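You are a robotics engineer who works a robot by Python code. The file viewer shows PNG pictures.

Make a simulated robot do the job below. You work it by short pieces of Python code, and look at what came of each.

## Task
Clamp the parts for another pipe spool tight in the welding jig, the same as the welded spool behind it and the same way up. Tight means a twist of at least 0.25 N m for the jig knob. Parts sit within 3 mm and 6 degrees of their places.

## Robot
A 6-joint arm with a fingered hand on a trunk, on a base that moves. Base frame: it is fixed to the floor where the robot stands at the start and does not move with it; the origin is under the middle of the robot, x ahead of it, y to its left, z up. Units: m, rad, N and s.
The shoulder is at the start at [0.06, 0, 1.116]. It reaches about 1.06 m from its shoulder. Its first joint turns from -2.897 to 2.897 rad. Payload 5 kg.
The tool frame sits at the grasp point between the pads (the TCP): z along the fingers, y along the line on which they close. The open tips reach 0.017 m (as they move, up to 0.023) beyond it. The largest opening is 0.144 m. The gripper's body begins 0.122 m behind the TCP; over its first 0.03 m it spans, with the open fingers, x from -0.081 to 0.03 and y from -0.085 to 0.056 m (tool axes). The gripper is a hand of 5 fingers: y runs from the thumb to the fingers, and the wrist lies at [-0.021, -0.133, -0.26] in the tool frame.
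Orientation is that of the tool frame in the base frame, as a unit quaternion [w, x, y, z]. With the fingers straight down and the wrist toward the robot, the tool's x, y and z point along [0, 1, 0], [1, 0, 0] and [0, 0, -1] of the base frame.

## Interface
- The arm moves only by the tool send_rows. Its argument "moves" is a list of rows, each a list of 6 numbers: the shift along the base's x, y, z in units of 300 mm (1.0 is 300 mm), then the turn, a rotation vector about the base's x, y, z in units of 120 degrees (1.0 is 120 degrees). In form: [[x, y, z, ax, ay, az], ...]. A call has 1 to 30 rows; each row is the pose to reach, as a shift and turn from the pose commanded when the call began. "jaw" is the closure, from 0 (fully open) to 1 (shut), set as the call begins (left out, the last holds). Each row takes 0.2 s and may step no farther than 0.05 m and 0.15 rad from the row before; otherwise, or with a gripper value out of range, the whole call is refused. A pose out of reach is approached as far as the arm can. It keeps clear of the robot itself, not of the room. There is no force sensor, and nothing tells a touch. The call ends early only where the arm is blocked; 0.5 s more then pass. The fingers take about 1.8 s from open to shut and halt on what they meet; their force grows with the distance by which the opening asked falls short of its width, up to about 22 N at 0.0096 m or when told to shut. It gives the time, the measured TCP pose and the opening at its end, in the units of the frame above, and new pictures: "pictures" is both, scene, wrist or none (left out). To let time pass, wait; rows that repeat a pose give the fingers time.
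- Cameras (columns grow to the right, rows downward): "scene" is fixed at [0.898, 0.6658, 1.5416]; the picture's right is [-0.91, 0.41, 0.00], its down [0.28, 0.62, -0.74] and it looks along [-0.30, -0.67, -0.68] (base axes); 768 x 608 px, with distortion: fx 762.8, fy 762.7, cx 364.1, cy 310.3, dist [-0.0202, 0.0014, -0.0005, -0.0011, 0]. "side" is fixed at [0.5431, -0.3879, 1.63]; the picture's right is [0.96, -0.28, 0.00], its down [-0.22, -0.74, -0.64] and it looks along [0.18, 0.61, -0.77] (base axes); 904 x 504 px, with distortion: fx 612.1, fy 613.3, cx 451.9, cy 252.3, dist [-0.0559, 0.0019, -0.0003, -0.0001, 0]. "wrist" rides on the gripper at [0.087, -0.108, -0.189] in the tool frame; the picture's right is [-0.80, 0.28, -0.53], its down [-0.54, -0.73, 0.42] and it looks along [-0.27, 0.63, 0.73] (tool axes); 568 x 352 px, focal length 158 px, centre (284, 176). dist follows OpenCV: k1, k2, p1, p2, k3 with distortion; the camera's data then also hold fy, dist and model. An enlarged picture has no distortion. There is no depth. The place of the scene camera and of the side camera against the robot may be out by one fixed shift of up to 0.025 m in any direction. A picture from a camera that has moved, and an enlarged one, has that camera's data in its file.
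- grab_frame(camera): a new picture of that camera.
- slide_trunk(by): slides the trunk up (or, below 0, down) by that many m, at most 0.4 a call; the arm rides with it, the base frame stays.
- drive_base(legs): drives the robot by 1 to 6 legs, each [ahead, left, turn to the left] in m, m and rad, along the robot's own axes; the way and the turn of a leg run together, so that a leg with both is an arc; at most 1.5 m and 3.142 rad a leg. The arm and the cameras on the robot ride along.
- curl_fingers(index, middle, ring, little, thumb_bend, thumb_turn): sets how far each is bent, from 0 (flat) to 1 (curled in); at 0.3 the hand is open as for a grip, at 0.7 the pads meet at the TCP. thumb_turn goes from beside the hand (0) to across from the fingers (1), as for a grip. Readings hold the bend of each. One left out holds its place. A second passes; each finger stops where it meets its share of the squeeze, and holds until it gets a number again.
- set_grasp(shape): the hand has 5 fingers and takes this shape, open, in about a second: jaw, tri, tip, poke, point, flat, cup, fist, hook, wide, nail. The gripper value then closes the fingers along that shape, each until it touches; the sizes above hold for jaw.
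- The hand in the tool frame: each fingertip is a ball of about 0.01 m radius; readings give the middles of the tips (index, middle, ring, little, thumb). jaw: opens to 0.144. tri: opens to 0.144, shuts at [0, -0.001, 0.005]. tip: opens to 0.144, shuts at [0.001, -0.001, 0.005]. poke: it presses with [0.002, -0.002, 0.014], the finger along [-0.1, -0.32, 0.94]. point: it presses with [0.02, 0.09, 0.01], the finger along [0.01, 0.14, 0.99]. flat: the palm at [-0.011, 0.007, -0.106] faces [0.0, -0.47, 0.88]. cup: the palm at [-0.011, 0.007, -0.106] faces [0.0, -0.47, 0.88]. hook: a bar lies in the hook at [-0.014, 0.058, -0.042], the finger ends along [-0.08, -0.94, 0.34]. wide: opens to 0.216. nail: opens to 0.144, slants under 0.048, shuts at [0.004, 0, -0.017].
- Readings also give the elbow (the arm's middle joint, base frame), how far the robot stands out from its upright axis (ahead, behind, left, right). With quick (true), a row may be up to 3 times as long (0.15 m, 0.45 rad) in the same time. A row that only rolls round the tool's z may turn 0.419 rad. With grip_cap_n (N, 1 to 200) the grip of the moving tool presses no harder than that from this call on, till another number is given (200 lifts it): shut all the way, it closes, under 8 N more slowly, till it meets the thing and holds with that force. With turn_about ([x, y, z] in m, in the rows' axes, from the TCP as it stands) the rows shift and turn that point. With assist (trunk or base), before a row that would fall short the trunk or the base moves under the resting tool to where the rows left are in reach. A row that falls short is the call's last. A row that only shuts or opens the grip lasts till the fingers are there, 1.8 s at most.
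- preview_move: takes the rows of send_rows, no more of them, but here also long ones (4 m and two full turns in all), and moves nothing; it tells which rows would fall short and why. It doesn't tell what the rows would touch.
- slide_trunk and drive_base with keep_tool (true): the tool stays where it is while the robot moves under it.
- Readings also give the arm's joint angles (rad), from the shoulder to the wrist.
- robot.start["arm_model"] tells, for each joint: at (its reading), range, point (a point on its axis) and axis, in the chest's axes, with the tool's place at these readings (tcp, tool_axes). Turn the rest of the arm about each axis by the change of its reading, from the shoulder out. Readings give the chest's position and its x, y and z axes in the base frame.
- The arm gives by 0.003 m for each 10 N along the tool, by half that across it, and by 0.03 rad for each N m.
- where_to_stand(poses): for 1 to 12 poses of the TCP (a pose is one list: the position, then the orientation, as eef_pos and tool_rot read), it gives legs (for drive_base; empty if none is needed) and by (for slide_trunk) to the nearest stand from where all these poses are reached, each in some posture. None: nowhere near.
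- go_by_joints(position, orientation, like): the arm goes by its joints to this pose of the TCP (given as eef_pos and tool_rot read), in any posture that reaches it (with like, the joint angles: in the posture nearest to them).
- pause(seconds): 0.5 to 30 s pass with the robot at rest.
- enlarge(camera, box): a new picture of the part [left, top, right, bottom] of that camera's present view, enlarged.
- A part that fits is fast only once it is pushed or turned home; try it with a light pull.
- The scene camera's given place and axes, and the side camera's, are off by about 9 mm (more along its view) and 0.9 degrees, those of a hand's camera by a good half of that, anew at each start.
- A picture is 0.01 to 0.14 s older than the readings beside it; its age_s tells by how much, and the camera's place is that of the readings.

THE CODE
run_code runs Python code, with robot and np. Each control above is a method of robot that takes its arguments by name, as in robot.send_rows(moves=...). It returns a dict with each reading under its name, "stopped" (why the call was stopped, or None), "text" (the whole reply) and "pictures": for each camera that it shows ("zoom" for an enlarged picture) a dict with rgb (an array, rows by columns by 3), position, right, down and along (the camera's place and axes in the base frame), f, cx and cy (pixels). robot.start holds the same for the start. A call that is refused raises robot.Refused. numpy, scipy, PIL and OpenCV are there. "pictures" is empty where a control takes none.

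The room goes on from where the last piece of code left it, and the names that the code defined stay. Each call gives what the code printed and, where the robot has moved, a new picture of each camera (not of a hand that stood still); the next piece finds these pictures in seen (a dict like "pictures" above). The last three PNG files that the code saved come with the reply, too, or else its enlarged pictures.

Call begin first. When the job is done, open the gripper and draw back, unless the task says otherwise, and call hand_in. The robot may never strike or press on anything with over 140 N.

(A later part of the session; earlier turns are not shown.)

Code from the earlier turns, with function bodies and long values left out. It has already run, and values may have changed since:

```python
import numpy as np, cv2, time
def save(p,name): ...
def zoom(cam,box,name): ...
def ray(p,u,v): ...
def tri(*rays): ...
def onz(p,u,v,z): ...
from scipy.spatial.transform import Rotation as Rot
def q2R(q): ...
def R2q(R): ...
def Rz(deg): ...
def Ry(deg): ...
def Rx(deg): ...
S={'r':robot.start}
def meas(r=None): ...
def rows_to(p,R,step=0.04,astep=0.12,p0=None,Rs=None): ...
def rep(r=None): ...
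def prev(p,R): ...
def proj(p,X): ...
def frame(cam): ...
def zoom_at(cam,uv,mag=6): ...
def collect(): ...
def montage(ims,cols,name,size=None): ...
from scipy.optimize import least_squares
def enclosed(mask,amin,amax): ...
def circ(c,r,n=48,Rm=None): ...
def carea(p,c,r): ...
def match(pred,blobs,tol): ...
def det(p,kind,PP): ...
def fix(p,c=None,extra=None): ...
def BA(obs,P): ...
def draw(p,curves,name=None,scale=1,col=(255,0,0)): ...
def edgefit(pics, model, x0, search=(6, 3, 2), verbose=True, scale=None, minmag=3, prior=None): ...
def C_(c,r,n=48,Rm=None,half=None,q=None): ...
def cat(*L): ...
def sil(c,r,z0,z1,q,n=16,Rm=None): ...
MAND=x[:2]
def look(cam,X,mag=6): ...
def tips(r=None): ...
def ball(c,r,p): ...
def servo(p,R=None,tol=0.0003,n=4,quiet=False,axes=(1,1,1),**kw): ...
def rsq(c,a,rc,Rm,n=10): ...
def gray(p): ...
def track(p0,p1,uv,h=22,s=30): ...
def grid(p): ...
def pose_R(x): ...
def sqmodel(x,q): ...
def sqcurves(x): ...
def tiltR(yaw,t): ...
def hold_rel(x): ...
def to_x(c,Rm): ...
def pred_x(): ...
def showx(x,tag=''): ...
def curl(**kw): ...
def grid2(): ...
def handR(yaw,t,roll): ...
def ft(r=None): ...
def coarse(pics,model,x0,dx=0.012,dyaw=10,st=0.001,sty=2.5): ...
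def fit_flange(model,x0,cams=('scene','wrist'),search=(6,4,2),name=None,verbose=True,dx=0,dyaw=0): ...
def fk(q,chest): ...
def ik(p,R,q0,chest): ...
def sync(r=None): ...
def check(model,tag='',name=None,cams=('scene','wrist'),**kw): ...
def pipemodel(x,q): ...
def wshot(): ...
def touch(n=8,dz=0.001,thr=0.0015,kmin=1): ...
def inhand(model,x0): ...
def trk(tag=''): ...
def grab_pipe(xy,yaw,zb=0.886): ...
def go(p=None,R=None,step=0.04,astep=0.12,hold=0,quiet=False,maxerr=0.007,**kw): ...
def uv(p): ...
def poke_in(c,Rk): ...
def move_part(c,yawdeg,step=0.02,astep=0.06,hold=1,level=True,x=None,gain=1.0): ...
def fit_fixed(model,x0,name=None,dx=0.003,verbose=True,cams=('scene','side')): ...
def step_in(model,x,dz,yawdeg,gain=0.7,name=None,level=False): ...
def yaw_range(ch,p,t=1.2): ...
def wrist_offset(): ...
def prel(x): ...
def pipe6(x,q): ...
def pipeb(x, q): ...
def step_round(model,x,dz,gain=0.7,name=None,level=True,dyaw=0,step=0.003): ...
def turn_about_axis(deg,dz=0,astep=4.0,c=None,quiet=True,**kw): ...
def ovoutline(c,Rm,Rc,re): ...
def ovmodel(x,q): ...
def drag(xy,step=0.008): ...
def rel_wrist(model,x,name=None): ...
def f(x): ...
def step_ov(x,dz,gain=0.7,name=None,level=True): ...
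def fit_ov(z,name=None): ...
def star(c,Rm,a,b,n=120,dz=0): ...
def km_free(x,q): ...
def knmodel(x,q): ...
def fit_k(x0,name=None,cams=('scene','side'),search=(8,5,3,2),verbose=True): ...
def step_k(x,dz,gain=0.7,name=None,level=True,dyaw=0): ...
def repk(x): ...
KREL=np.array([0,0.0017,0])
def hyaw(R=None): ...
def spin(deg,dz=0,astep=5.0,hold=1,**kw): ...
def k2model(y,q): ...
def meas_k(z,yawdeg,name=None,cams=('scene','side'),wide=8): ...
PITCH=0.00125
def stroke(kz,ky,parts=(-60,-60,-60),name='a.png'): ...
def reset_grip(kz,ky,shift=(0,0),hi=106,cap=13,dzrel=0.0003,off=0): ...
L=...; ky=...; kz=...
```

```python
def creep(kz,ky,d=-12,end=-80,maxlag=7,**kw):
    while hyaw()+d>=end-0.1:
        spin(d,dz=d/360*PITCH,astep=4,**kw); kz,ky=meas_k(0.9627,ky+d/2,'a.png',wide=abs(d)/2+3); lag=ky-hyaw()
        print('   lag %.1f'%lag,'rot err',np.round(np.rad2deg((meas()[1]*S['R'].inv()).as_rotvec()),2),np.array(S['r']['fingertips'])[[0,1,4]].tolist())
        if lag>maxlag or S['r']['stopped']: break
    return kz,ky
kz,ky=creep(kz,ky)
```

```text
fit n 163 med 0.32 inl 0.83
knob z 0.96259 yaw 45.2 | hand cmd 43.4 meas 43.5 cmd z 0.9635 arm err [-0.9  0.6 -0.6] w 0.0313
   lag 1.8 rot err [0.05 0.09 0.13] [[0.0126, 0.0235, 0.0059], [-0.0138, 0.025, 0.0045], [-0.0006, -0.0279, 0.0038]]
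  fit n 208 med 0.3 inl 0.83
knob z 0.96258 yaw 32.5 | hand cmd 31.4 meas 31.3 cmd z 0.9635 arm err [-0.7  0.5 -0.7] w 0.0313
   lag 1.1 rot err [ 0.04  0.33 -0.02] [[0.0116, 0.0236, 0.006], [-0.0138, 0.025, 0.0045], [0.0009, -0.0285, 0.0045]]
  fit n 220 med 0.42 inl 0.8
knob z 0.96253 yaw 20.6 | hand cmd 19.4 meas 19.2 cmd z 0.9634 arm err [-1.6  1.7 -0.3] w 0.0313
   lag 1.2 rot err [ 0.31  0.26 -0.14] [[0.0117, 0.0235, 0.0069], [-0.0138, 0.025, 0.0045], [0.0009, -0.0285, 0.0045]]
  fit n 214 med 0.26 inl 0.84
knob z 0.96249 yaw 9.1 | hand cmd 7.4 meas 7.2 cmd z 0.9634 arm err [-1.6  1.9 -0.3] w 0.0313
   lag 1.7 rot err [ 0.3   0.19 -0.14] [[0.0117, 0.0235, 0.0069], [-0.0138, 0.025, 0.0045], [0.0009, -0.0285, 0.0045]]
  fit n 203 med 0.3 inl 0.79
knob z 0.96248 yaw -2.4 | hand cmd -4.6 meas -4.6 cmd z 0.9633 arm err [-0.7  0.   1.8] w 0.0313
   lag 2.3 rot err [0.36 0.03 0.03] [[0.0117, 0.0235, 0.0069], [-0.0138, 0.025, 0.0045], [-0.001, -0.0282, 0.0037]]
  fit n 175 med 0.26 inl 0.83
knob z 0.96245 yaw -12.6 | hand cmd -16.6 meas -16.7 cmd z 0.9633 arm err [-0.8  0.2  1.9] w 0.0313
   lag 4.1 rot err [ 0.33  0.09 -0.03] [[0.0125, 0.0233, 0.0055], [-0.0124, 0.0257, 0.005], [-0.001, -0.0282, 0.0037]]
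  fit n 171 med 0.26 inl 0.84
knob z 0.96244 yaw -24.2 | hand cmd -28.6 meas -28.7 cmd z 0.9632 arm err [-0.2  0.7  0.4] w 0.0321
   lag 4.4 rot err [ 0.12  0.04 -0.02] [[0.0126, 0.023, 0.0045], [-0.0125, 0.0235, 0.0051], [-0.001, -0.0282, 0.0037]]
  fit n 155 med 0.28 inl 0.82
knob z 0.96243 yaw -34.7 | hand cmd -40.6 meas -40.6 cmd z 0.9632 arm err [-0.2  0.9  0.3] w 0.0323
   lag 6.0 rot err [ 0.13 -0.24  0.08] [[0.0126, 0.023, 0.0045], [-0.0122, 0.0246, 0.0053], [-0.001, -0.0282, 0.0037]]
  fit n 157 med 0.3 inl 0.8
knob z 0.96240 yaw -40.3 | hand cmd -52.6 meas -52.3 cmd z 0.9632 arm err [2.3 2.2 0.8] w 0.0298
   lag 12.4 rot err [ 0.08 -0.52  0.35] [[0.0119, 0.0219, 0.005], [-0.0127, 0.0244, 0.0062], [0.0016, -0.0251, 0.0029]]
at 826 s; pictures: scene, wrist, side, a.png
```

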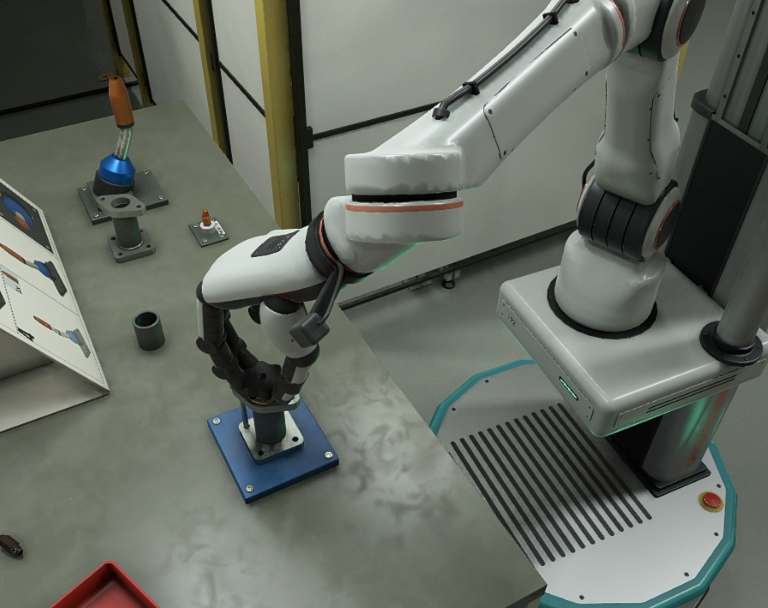

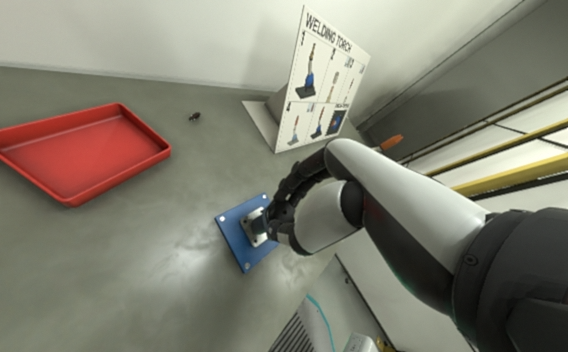

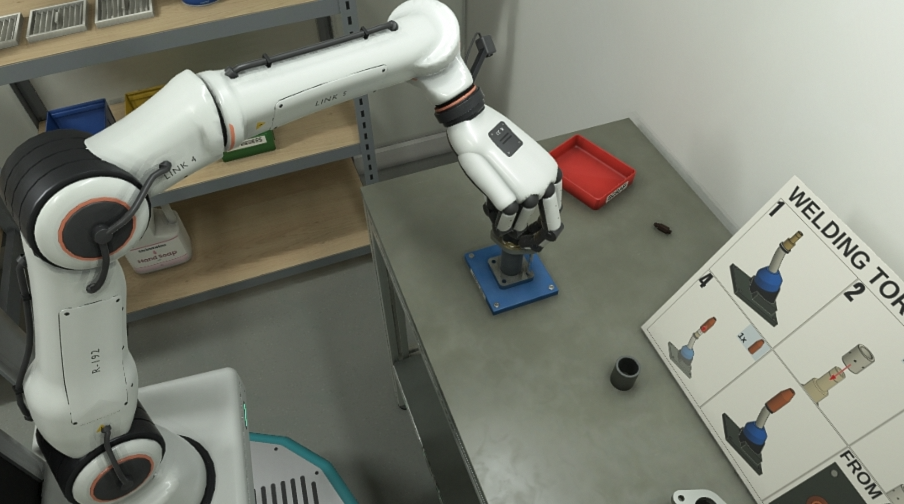

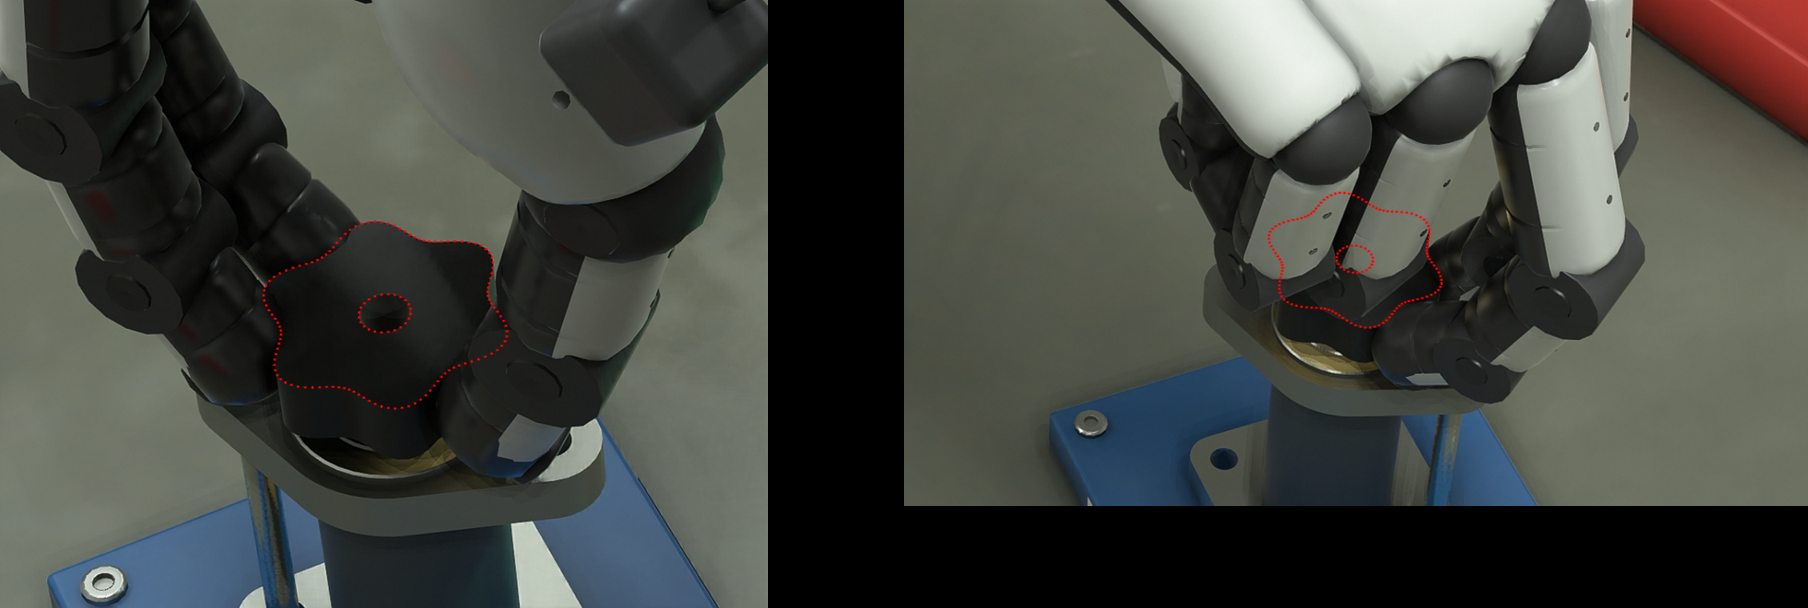

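```python
def wset():
    L=[zoom_at('wrist',uv,3) for uv in [(95,60),(95,175),(95,292),(250,60),(215,175),(250,292),(440,60)]]
    return L
def hand_mask(p):
    # raw wrist coordinates of each zoom pixel
    raw,_=None,None
    H,W=np.asarray(p['rgb']).shape[:2]; return H,W
WR0=None
def rel_pose(A,B,name=None):
    raw=frame('wrist')[0]; raw['cam']='wrist'
    Xs=[];obs=[];cams=[];ims=[]
    q0=fix(raw); M0=np.c_[q0['right'],q0['down'],q0['along']]
    rawM=np.c_[raw['right'],raw['down'],raw['along']]
    for a,b in zip(A,B):
        ga=cv2.cvtColor(np.asarray(a['rgb']).astype(np.uint8),cv2.COLOR_RGB2GRAY); gb=cv2.cvtColor(np.asarray(b['rgb']).astype(np.uint8),cv2.COLOR_RGB2GRAY)
        pts=cv2.goodFeaturesToTrack(cv2.GaussianBlur(ga,(0,0),1.0),40,0.02,14,blockSize=7)
        if pts is None: continue
        p1,st,er=cv2.calcOpticalFlowPyrLK(ga,gb,pts,None,winSize=(21,21),maxLevel=2)
        pb,st2,_=cv2.calcOpticalFlowPyrLK(gb,ga,p1,None,winSize=(21,21),maxLevel=2)
        ev=cv2.cornerMinEigenVal(cv2.GaussianBlur(ga,(0,0),1.0),7)
        qa=fix(a); qb=fix(b)
        for u,v,s,w in zip(pts[:,0],p1[:,0],st[:,0],pb[:,0]):
            if not s or np.linalg.norm(u-w)>0.3 or ev[int(u[1]),int(u[0])]<4e-5: continue
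            if min(u[0],u[1],ga.shape[1]-u[0],ga.shape[0]-u[1])<12: continue
            # direction in raw camera axes
            Ma=np.c_[a['right'],a['down'],a['along']]; Mb=np.c_[b['right'],b['down'],b['along']]
            da=np.array([(u[0]-a['cx'])/a['f'],(u[1]-a['cy'])/a['f'],1]); db=np.array([(v[0]-b['cx'])/b['f'],(v[1]-b['cy'])/b['f'],1])
            Xs.append((a,b,da,db))
    return Xs
A=wset(); print([(p['f'],p['cx'],p['cy'],np.round(p['along'],3)) for p in A])
mA=meas(); qA=S['r']['joint angles']
go(S['p'],hold=6,jaw=0.6,quiet=True); B=wset(); mB=meas()
print(np.round((mA[0]-mB[0])*1000,1),np.round(np.rad2deg((mA[1]*mB[1].inv()).as_rotvec()),2),np.array(qA)-S['r']['joint angles'])
montage([np.asarray(p['rgb']) for p in A],3,'a.png')
kz,ky=meas_k(kz,ky)
```

```text
[(475.2, 853.5, 526.1, array([ 0.183, -0.671, -0.718])), (475.2, 853.5, 180.5, array([ 0.183, -0.671, -0.718])), (475.2, 853.5, -171.1, array([ 0.183, -0.671, -0.718])), (475.2, 387.7, 526.1, array([ 0.183, -0.671, -0.718])), (475.2, 492.9, 180.5, array([ 0.183, -0.671, -0.718])), (475.2, 387.7, -171.1, array([ 0.183, -0.671, -0.718])), (475.2, -183.3, 526.1, array([ 0.183, -0.671, -0.718]))]
[3.1 2.  0.2] [-0.15 -0.29  0.36] [ 0.    -0.002  0.     0.     0.002 -0.01   0.003]
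  fit n 153 med 0.35 inl 0.86
knob z 0.96252 yaw -40.1 | hand cmd -52.6 meas -52.7 cmd z 0.9632 arm err [-0.8  0.2  0.6] w 0.0589
at 829 s; pictures: scene, wrist, side, a.png
```

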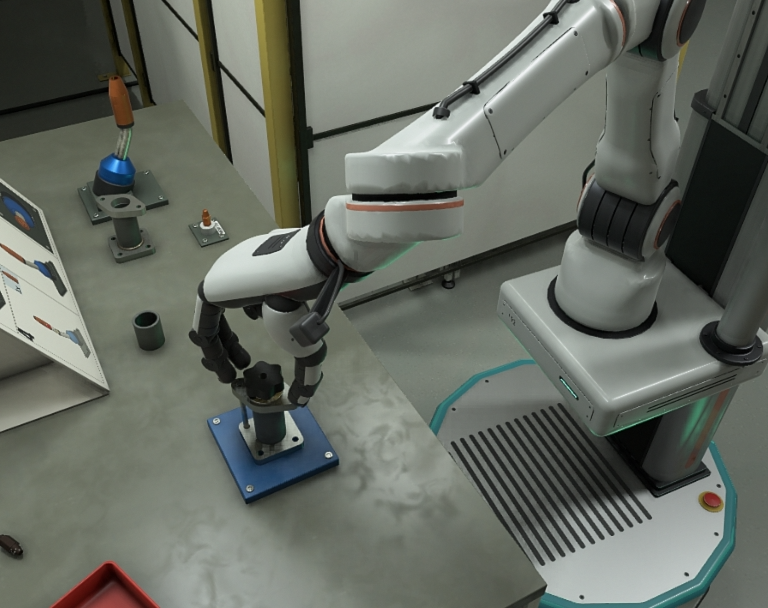

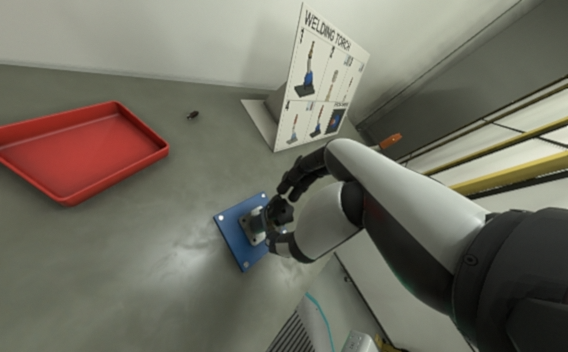

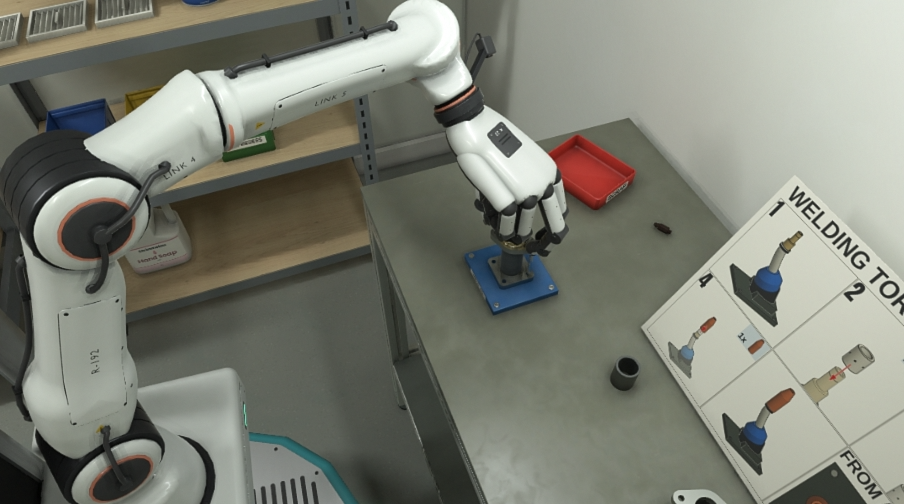

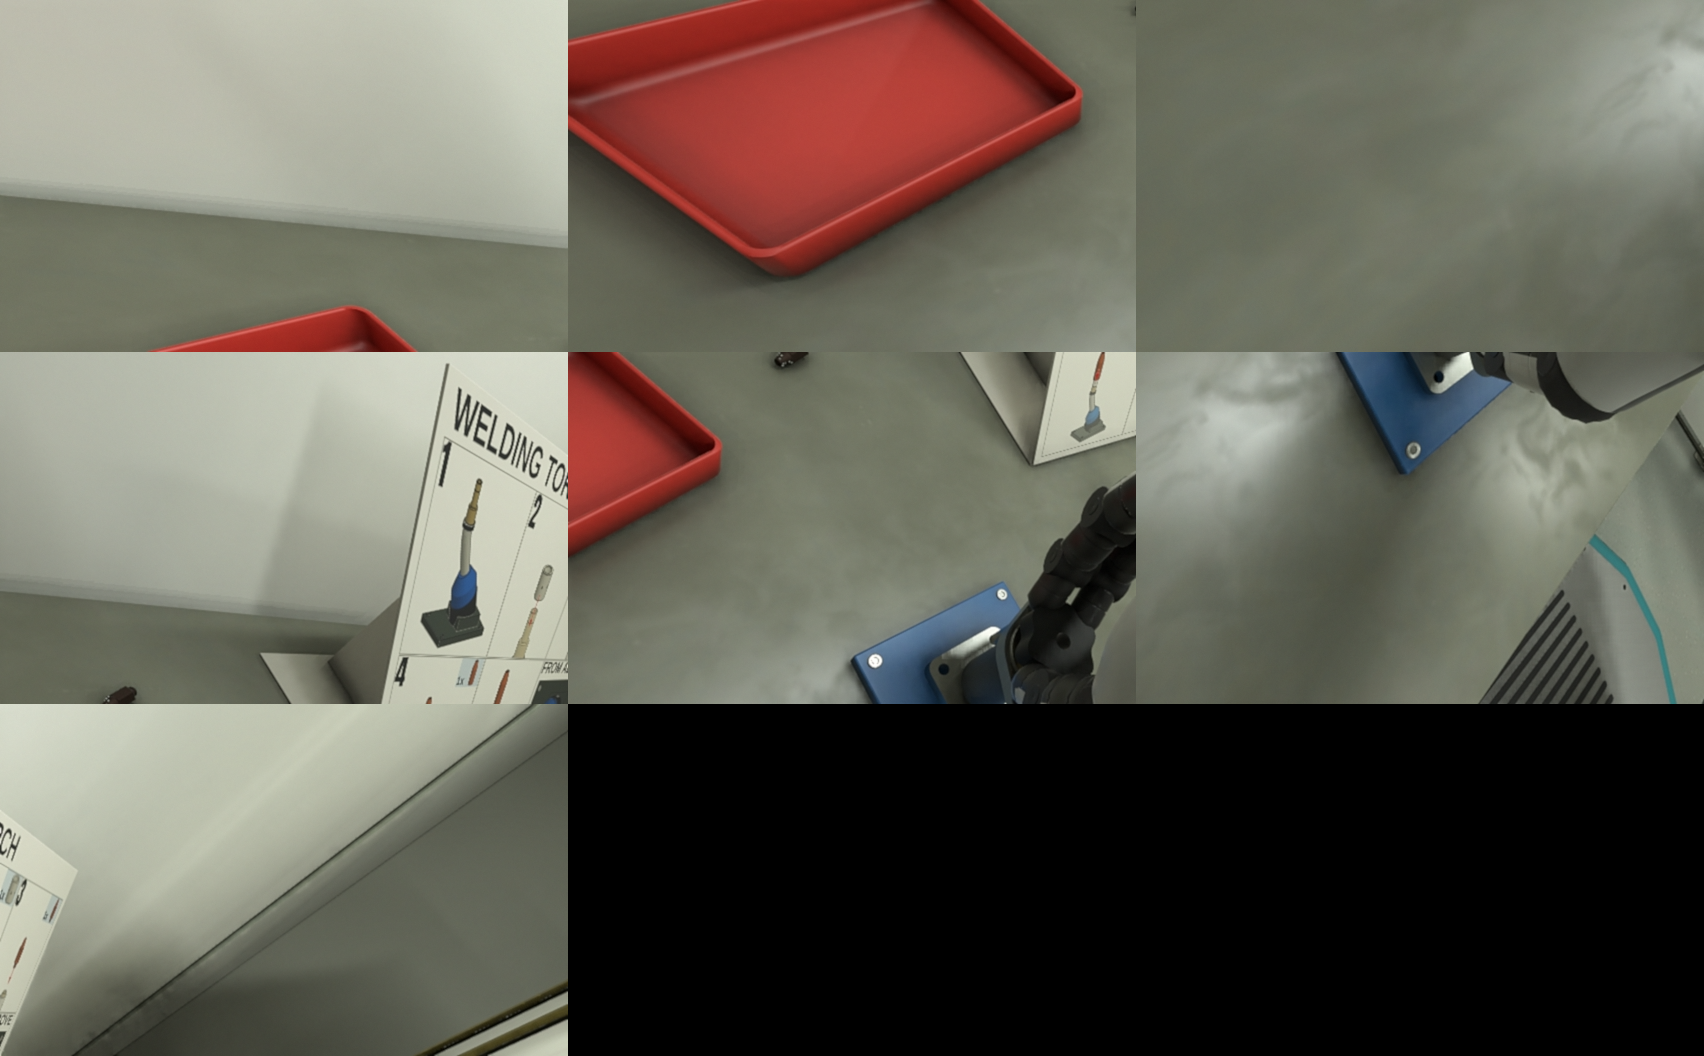

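```python
sc_=dict(robot.start['pictures']['scene']); sc_['cam']='scene'; sd_=dict(robot.start['pictures']['side']); sd_['cam']='side'
qs_,qd_=fix(sc_),fix(sd_)
P1=onz(qd_,641,327,0.848); P2=onz(qd_,760,480,0.848); print(P1,P2,onz(qs_,109,393,0.848))
def tri2(rays):
    Am=np.zeros((3,3)); b=np.zeros(3)
    for o,d in rays: Pm=np.eye(3)-np.outer(d,d); Am+=Pm; b+=Pm@o
    return np.linalg.solve(Am,b)
P3=tri2([ray(qd_,795,176),ray(fix(A[3]),447,11)]); print(P3)
PN=np.cross(P2-P1,P3-P1); PN/=np.linalg.norm(PN); PU=(P2-P1)/np.linalg.norm(P2-P1); PV=(P3-P1); PH=np.linalg.norm(PV); PV/=PH
def depth_pt(o,d):
    best=2.5; kind='far'
    if d[2]<0:
        s=(0.852-o[2])/d[2]; X=o+s*d
        if 0.62<X[0]<1.25 and -0.9<X[1]<0.5: best,kind=s,'table'
        else:
            s=(0.3-o[2])/d[2]
            if s<best: best,kind=s,'floor'
    s=((P1-o)@PN)/(d@PN); X=o+s*d
    if 0<s<best and -0.005<(X-P1)@PU<0.45 and -0.005<(X-P1)@PV<PH+0.01: best,kind=s,'poster'
    return o+best*d,kind
def give(A,B,name=None):
    Xs=rel_pose(A,B); qb=fix(B[0]); Mb=np.c_[qb['right'],qb['down'],qb['along']]; ob=qb['position']
    pm,Rm=B[0]['tcp'] if not isinstance(B[0]['tcp'][0],(list,type(None))) else meas()
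    P=[];U=[];K=[]
    for a,b,da,db in Xs:
        u=284+158*db[0]; v=176+158*db[1]
        if (u>255 and 135<v<272) or (u>330 and v>135): continue   # the hand itself, the knob
        d=Mb@db; d/=np.linalg.norm(d); X,k=depth_pt(ob,d)
        if k in('floor',): continue
        P.append(X); U.append(da[:2]); K.append(k)
    P=np.array(P); U=np.array(U); c=np.r_[MAND,0.963]
    def res(y):
        R=Rot.from_rotvec(y[:3]); o=c+R.apply(ob-c)+y[3:]; M=R.as_matrix()@Mb; Y=(P-o)@M
        return ((Y[:,:2]/Y[:,2:]-U)*475).ravel()
    so=least_squares(res,np.zeros(6),loss='cauchy',f_scale=0.15,x_scale=1e-3); r=res(so.x)
    cov=np.linalg.inv(so.jac.T@so.jac)*(1.48*np.median(abs(r)))**2
    print('n',len(P),{k:K.count(k) for k in set(K)},'med px %.2f'%np.median(abs(r)),'rot deg',np.round(np.rad2deg(so.x[:3]),3),'+-',np.round(np.rad2deg(np.sqrt(np.diag(cov))[:3]),3),'shift mm',np.round(so.x[3:]*1000,2),'=> twist N m %.2f'%(so.x[2]/0.03))
    return so.x
g=give(A,B)
```

```text
[0.9537 0.0046 0.848 ] [ 0.9919 -0.241   0.848 ] [ 0.9534 -0.0016  0.848 ]
[1.0983 0.0157 1.1089]
n 61 {'table': 20, 'poster': 40, 'far': 1} med px 0.17 rot deg [ 0.011 -0.279  0.359] +- [0.017 0.04  0.023] shift mm [2.41 1.14 0.14] => twist N m 0.21
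at 829 s; pictures: none, as the robot has not moved
```

```python
CEN=S['p']+S['R'].apply(KREL)*[1,1,0]; print(CEN)
go(S['p']+[0,0,0.045],step=0.015,quiet=True)
spin(-8-hyaw(),astep=7)
S['r']=robot.set_grasp(shape='tip')
go(S['p'],hold=6,jaw=0.6); print(S['r']['text'])
kz,ky=meas_k(0.9624,-40.1,'a.png')
```

```text
[0.7999 0.1487 0.9632]
t 835.6 pos [0.7979 0.1502 1.009 ] err mm [-0.3  1.2  0.8] rot err deg [ 0.29 -0.24  0.14] w 0.0592 stop None
time_s: 835.6
eef_pos: [0.7979, 0.1502, 1.009]
tool_rot: [0.01, 0.754, 0.657, 0.007]
width: 0.0592
shape: tip
bend: [0.54, 0.93, 0.95, 0.96, 0.53, 1.0]
fingertips: [[0.0011, 0.0392, 0.005], [-0.013, -0.0045, -0.0671], [-0.035, -0.0096, -0.078], [-0.0511, -0.0112, -0.0882], [-0.0002, -0.0398, 0.0045]]
joint angles: [-0.321, 0.045, 0.0, 1.618, -0.644, 1.047, 0.319]
elbow: [0.2649, 0.0135, 1.2669]
joints allow a turn about the tool's z of: [1.571, -2.094]
trunk travel left (down, up): [-0.324, 0.266]
robot x, y, heading: [0.1587, 0.0031, -0.0]
stands out: [0.718, 0.319, 0.319, 0.319]
chest position: [0.1545, 0.0011, 0.9136]
chest axes: [[1.0, 0.0, -0.0008], [0.0, 1.0, -0.0008], [0.0008, 0.0008, 1.0]]
  fit n 266 med 0.27 inl 0.9
knob z 0.96249 yaw -40.0 | hand cmd -8.0 meas -7.9 cmd z 1.0082 arm err [-0.3  1.2  0.8] w 0.0592
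at 836 s; pictures: scene, wrist, side, a.png
```

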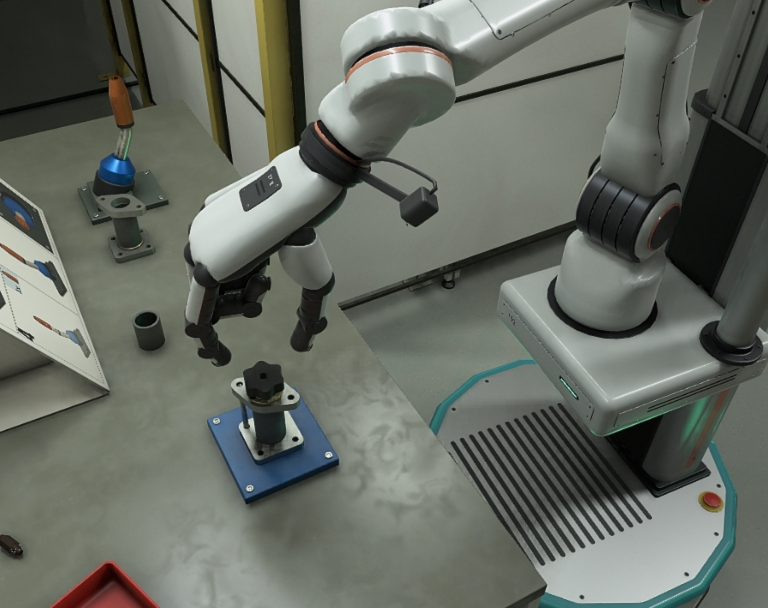

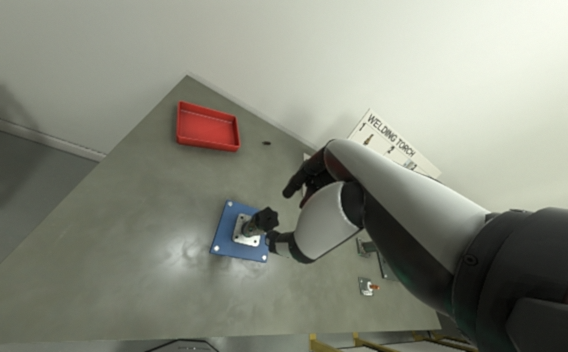

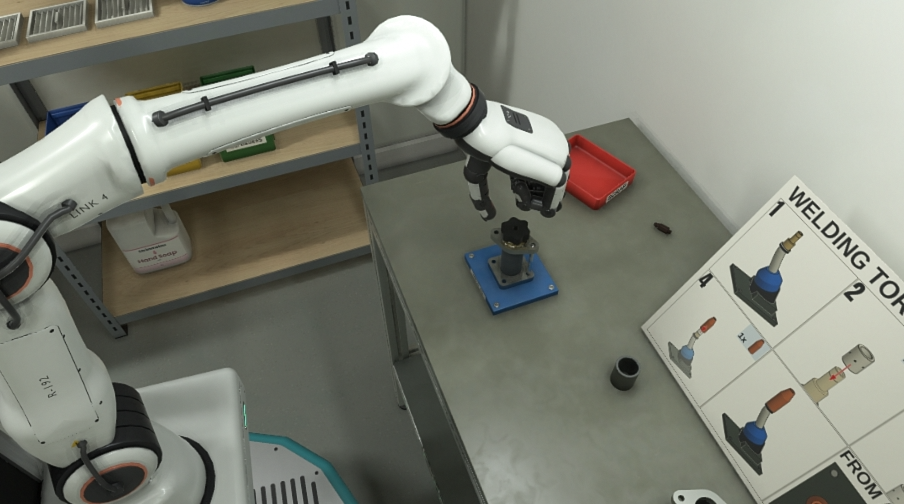

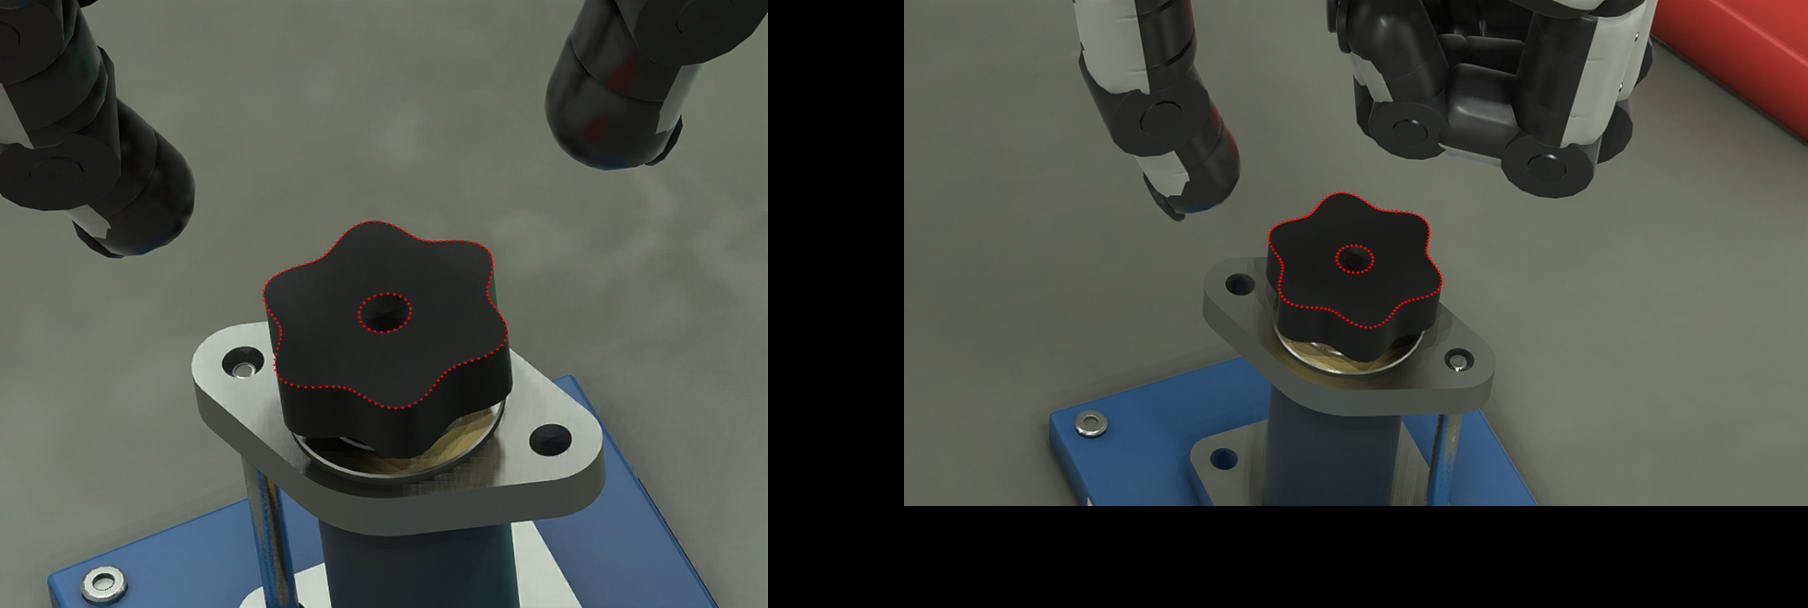

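```python
KREL=np.array([0.0005,-0.0003,0])
Rt=Rz(-10-hyaw())*S['R']
go(np.r_[(CEN-Rt.apply(KREL))[:2],0.975],Rt,step=0.015,quiet=True)
go(np.r_[S['p'][:2],0.9633],step=0.005,hold=1)
go(S['p'],hold=7,jaw=1,grip_cap_n=200); ft()
def tstep(d,ky):
    spin(d,astep=2.5); kz,ky=meas_k(0.9626,ky+d/2,'a.png',wide=abs(d)/2+2)
    print('   lag %.1f'%(ky+30-hyaw()),'rot err',np.round(np.rad2deg((meas()[1]*S['R'].inv()).as_rotvec()),2),np.array(S['r']['fingertips'])[[0,4]].tolist())
    return ky
ky=tstep(-5,ky); ky=tstep(-5,ky); ky=tstep(-5,ky)
```

```text
t 837.7 pos [0.7994 0.1494 0.9642] err mm [-0.7  1.2  0.9] rot err deg [0.33 0.07 0.35] w 0.0592 stop None
t 840.9 pos [0.7999 0.1496 0.9639] err mm [-0.2  1.4  0.6] rot err deg [ 0.25 -0.01  0.35] w 0.0311 stop None
w 0.0311 [0.62, 1.0, 1.0, 1.0, 0.61, 1.0] [[0.0002, 0.0238, 0.0049], [-0.0124, -0.0042, -0.0825], [-0.0002, -0.0263, 0.0043]]
  fit n 183 med 0.29 inl 0.84
knob z 0.96238 yaw -40.3 | hand cmd -15.0 meas -14.6 cmd z 0.9633 arm err [-0.8  0.9  1.5] w 0.0309
   lag 4.7 rot err [ 0.2  -0.12  0.38] [[0.0002, 0.0238, 0.0049], [-0.0021, -0.0264, 0.0029]]
  fit n 151 med 0.27 inl 0.89
knob z 0.96237 yaw -44.5 | hand cmd -20.0 meas -19.4 cmd z 0.9633 arm err [-0.6  0.7  1.4] w 0.0303
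   lag 5.5 rot err [ 0.21 -0.32  0.63] [[0.0002, 0.0238, 0.0049], [-0.0021, -0.0264, 0.0029]]
  fit n 167 med 0.27 inl 0.8
knob z 0.96239 yaw -50.1 | hand cmd -25.0 meas -24.6 cmd z 0.9633 arm err [-0.7  0.5  1.5] w 0.0303
   lag 4.9 rot err [ 0.33 -0.31  0.42] [[0.0003, 0.0241, 0.0058], [-0.0021, -0.0264, 0.0029]]
at 844 s; pictures: scene, wrist, side, a.png
```

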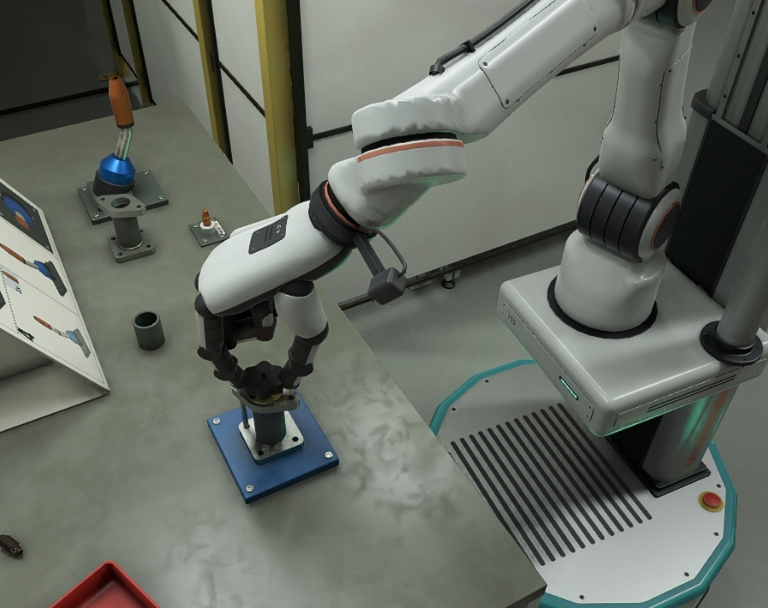

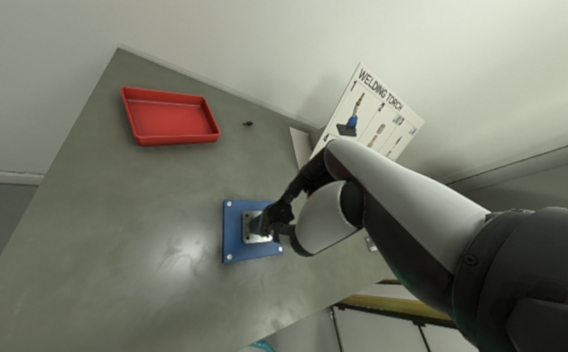

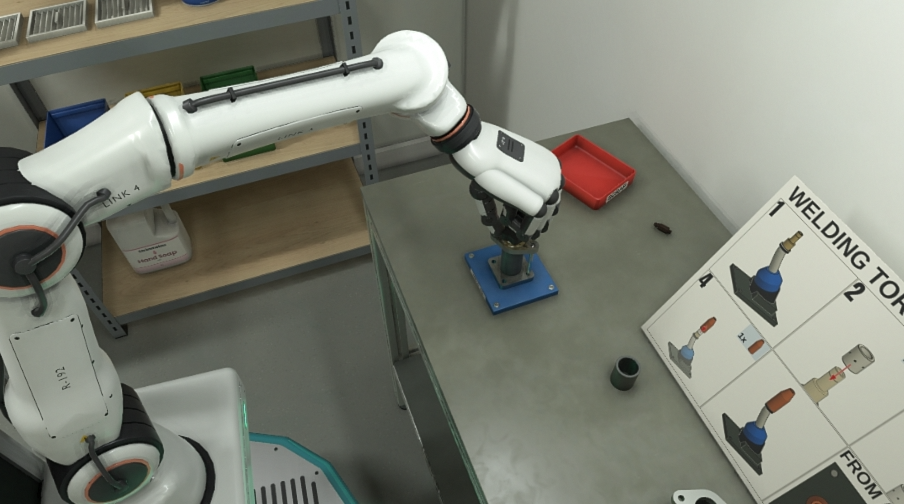

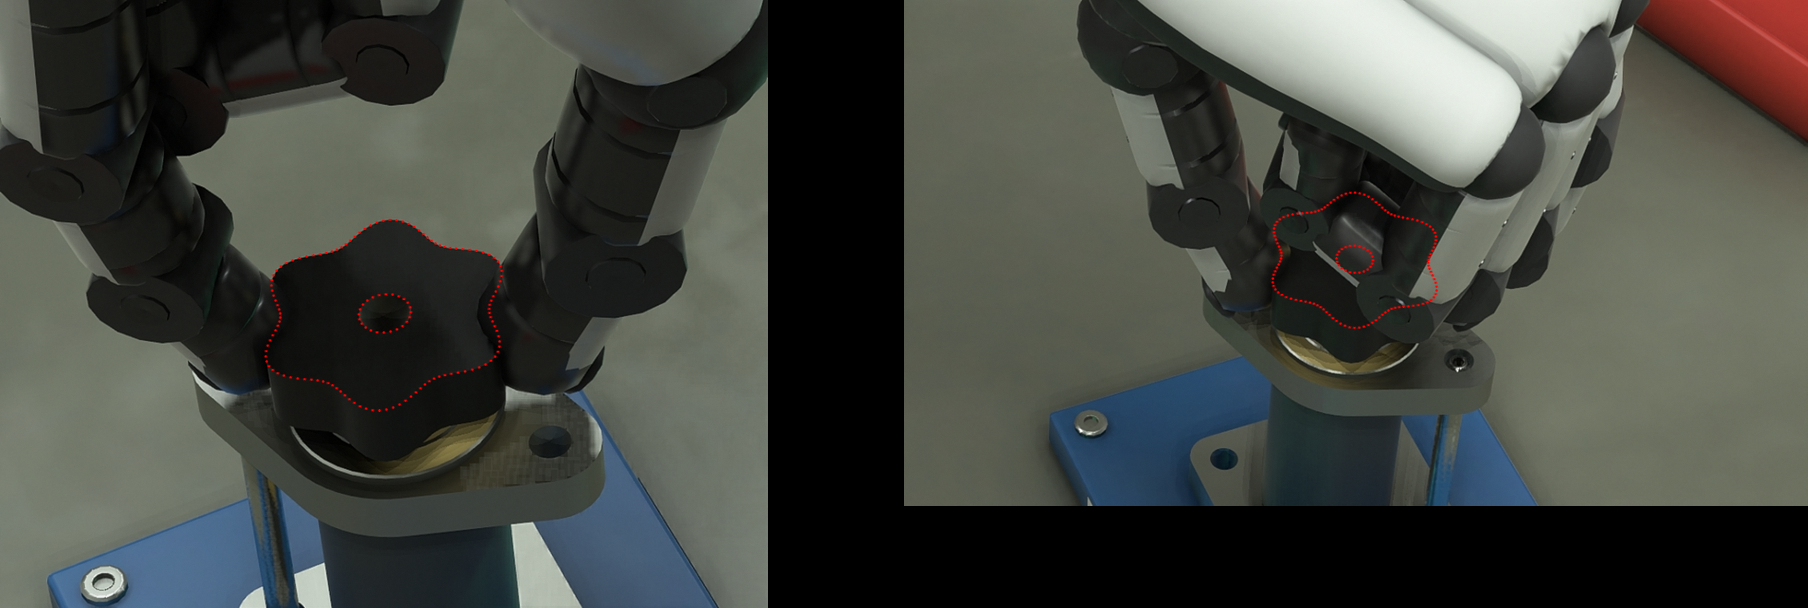

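```python
for i in range(4):
    ky=tstep(-5,ky)
    if ky+30-hyaw()>12: break
A=wset(); mA=meas(); qA=S['r']['joint angles']
go(S['p'],hold=6,jaw=0.6,quiet=True); B=wset(); mB=meas()
print(np.round((mA[0]-mB[0])*1000,1),np.round(np.rad2deg((mA[1]*mB[1].inv()).as_rotvec()),2),np.array(qA)-S['r']['joint angles'])
g=give(A,B); kz,ky=meas_k(0.9624,ky,'b.png')
```

```text
fit n 176 med 0.46 inl 0.8
knob z 0.96238 yaw -55.0 | hand cmd -30.0 meas -29.5 cmd z 0.9633 arm err [-0.4 -0.1  1.1] w 0.0303
   lag 5.0 rot err [0.22 0.09 0.52] [[0.0016, 0.0232, 0.0046], [-0.0015, -0.0262, 0.0036]]
  fit n 167 med 0.47 inl 0.73
knob z 0.96237 yaw -59.7 | hand cmd -35.0 meas -34.5 cmd z 0.9633 arm err [-0.4 -0.1  1.1] w 0.0303
   lag 5.3 rot err [ 0.11 -0.17  0.55] [[0.0016, 0.0232, 0.0046], [-0.0015, -0.0262, 0.0036]]
  fit n 144 med 0.33 inl 0.76
knob z 0.96236 yaw -64.3 | hand cmd -40.0 meas -39.2 cmd z 0.9633 arm err [-0.4 -0.3  1.1] w 0.0303
   lag 5.7 rot err [ 0.12 -0.48  0.83] [[0.001, 0.024, 0.0064], [-0.0014, -0.0275, 0.0037]]
  fit n 158 med 0.49 inl 0.73
knob z 0.96232 yaw -69.3 | hand cmd -45.0 meas -44.5 cmd z 0.9633 arm err [-0.6 -0.1  1.1] w 0.0302
   lag 5.7 rot err [ 0.35 -0.2   0.55] [[0.001, 0.024, 0.0064], [-0.0011, -0.026, 0.0036]]
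[ 0.  -0.9  0.4] [ 0.04 -0.1   0.51] [ 0.    -0.005  0.     0.007  0.001 -0.012  0.   ]
n 68 {'table': 29, 'poster': 37, 'far': 2} med px 0.10 rot deg [ 0.007 -0.186  0.498] +- [0.008 0.019 0.011] shift mm [0.66 0.09 0.07] => twist N m 0.29
  fit n 163 med 0.48 inl 0.83
knob z 0.96247 yaw -69.1 | hand cmd -45.0 meas -45.0 cmd z 0.9633 arm err [-0.6  0.8  0.7] w 0.0601
at 849 s; pictures: scene, wrist, side, a.png, b.png
```

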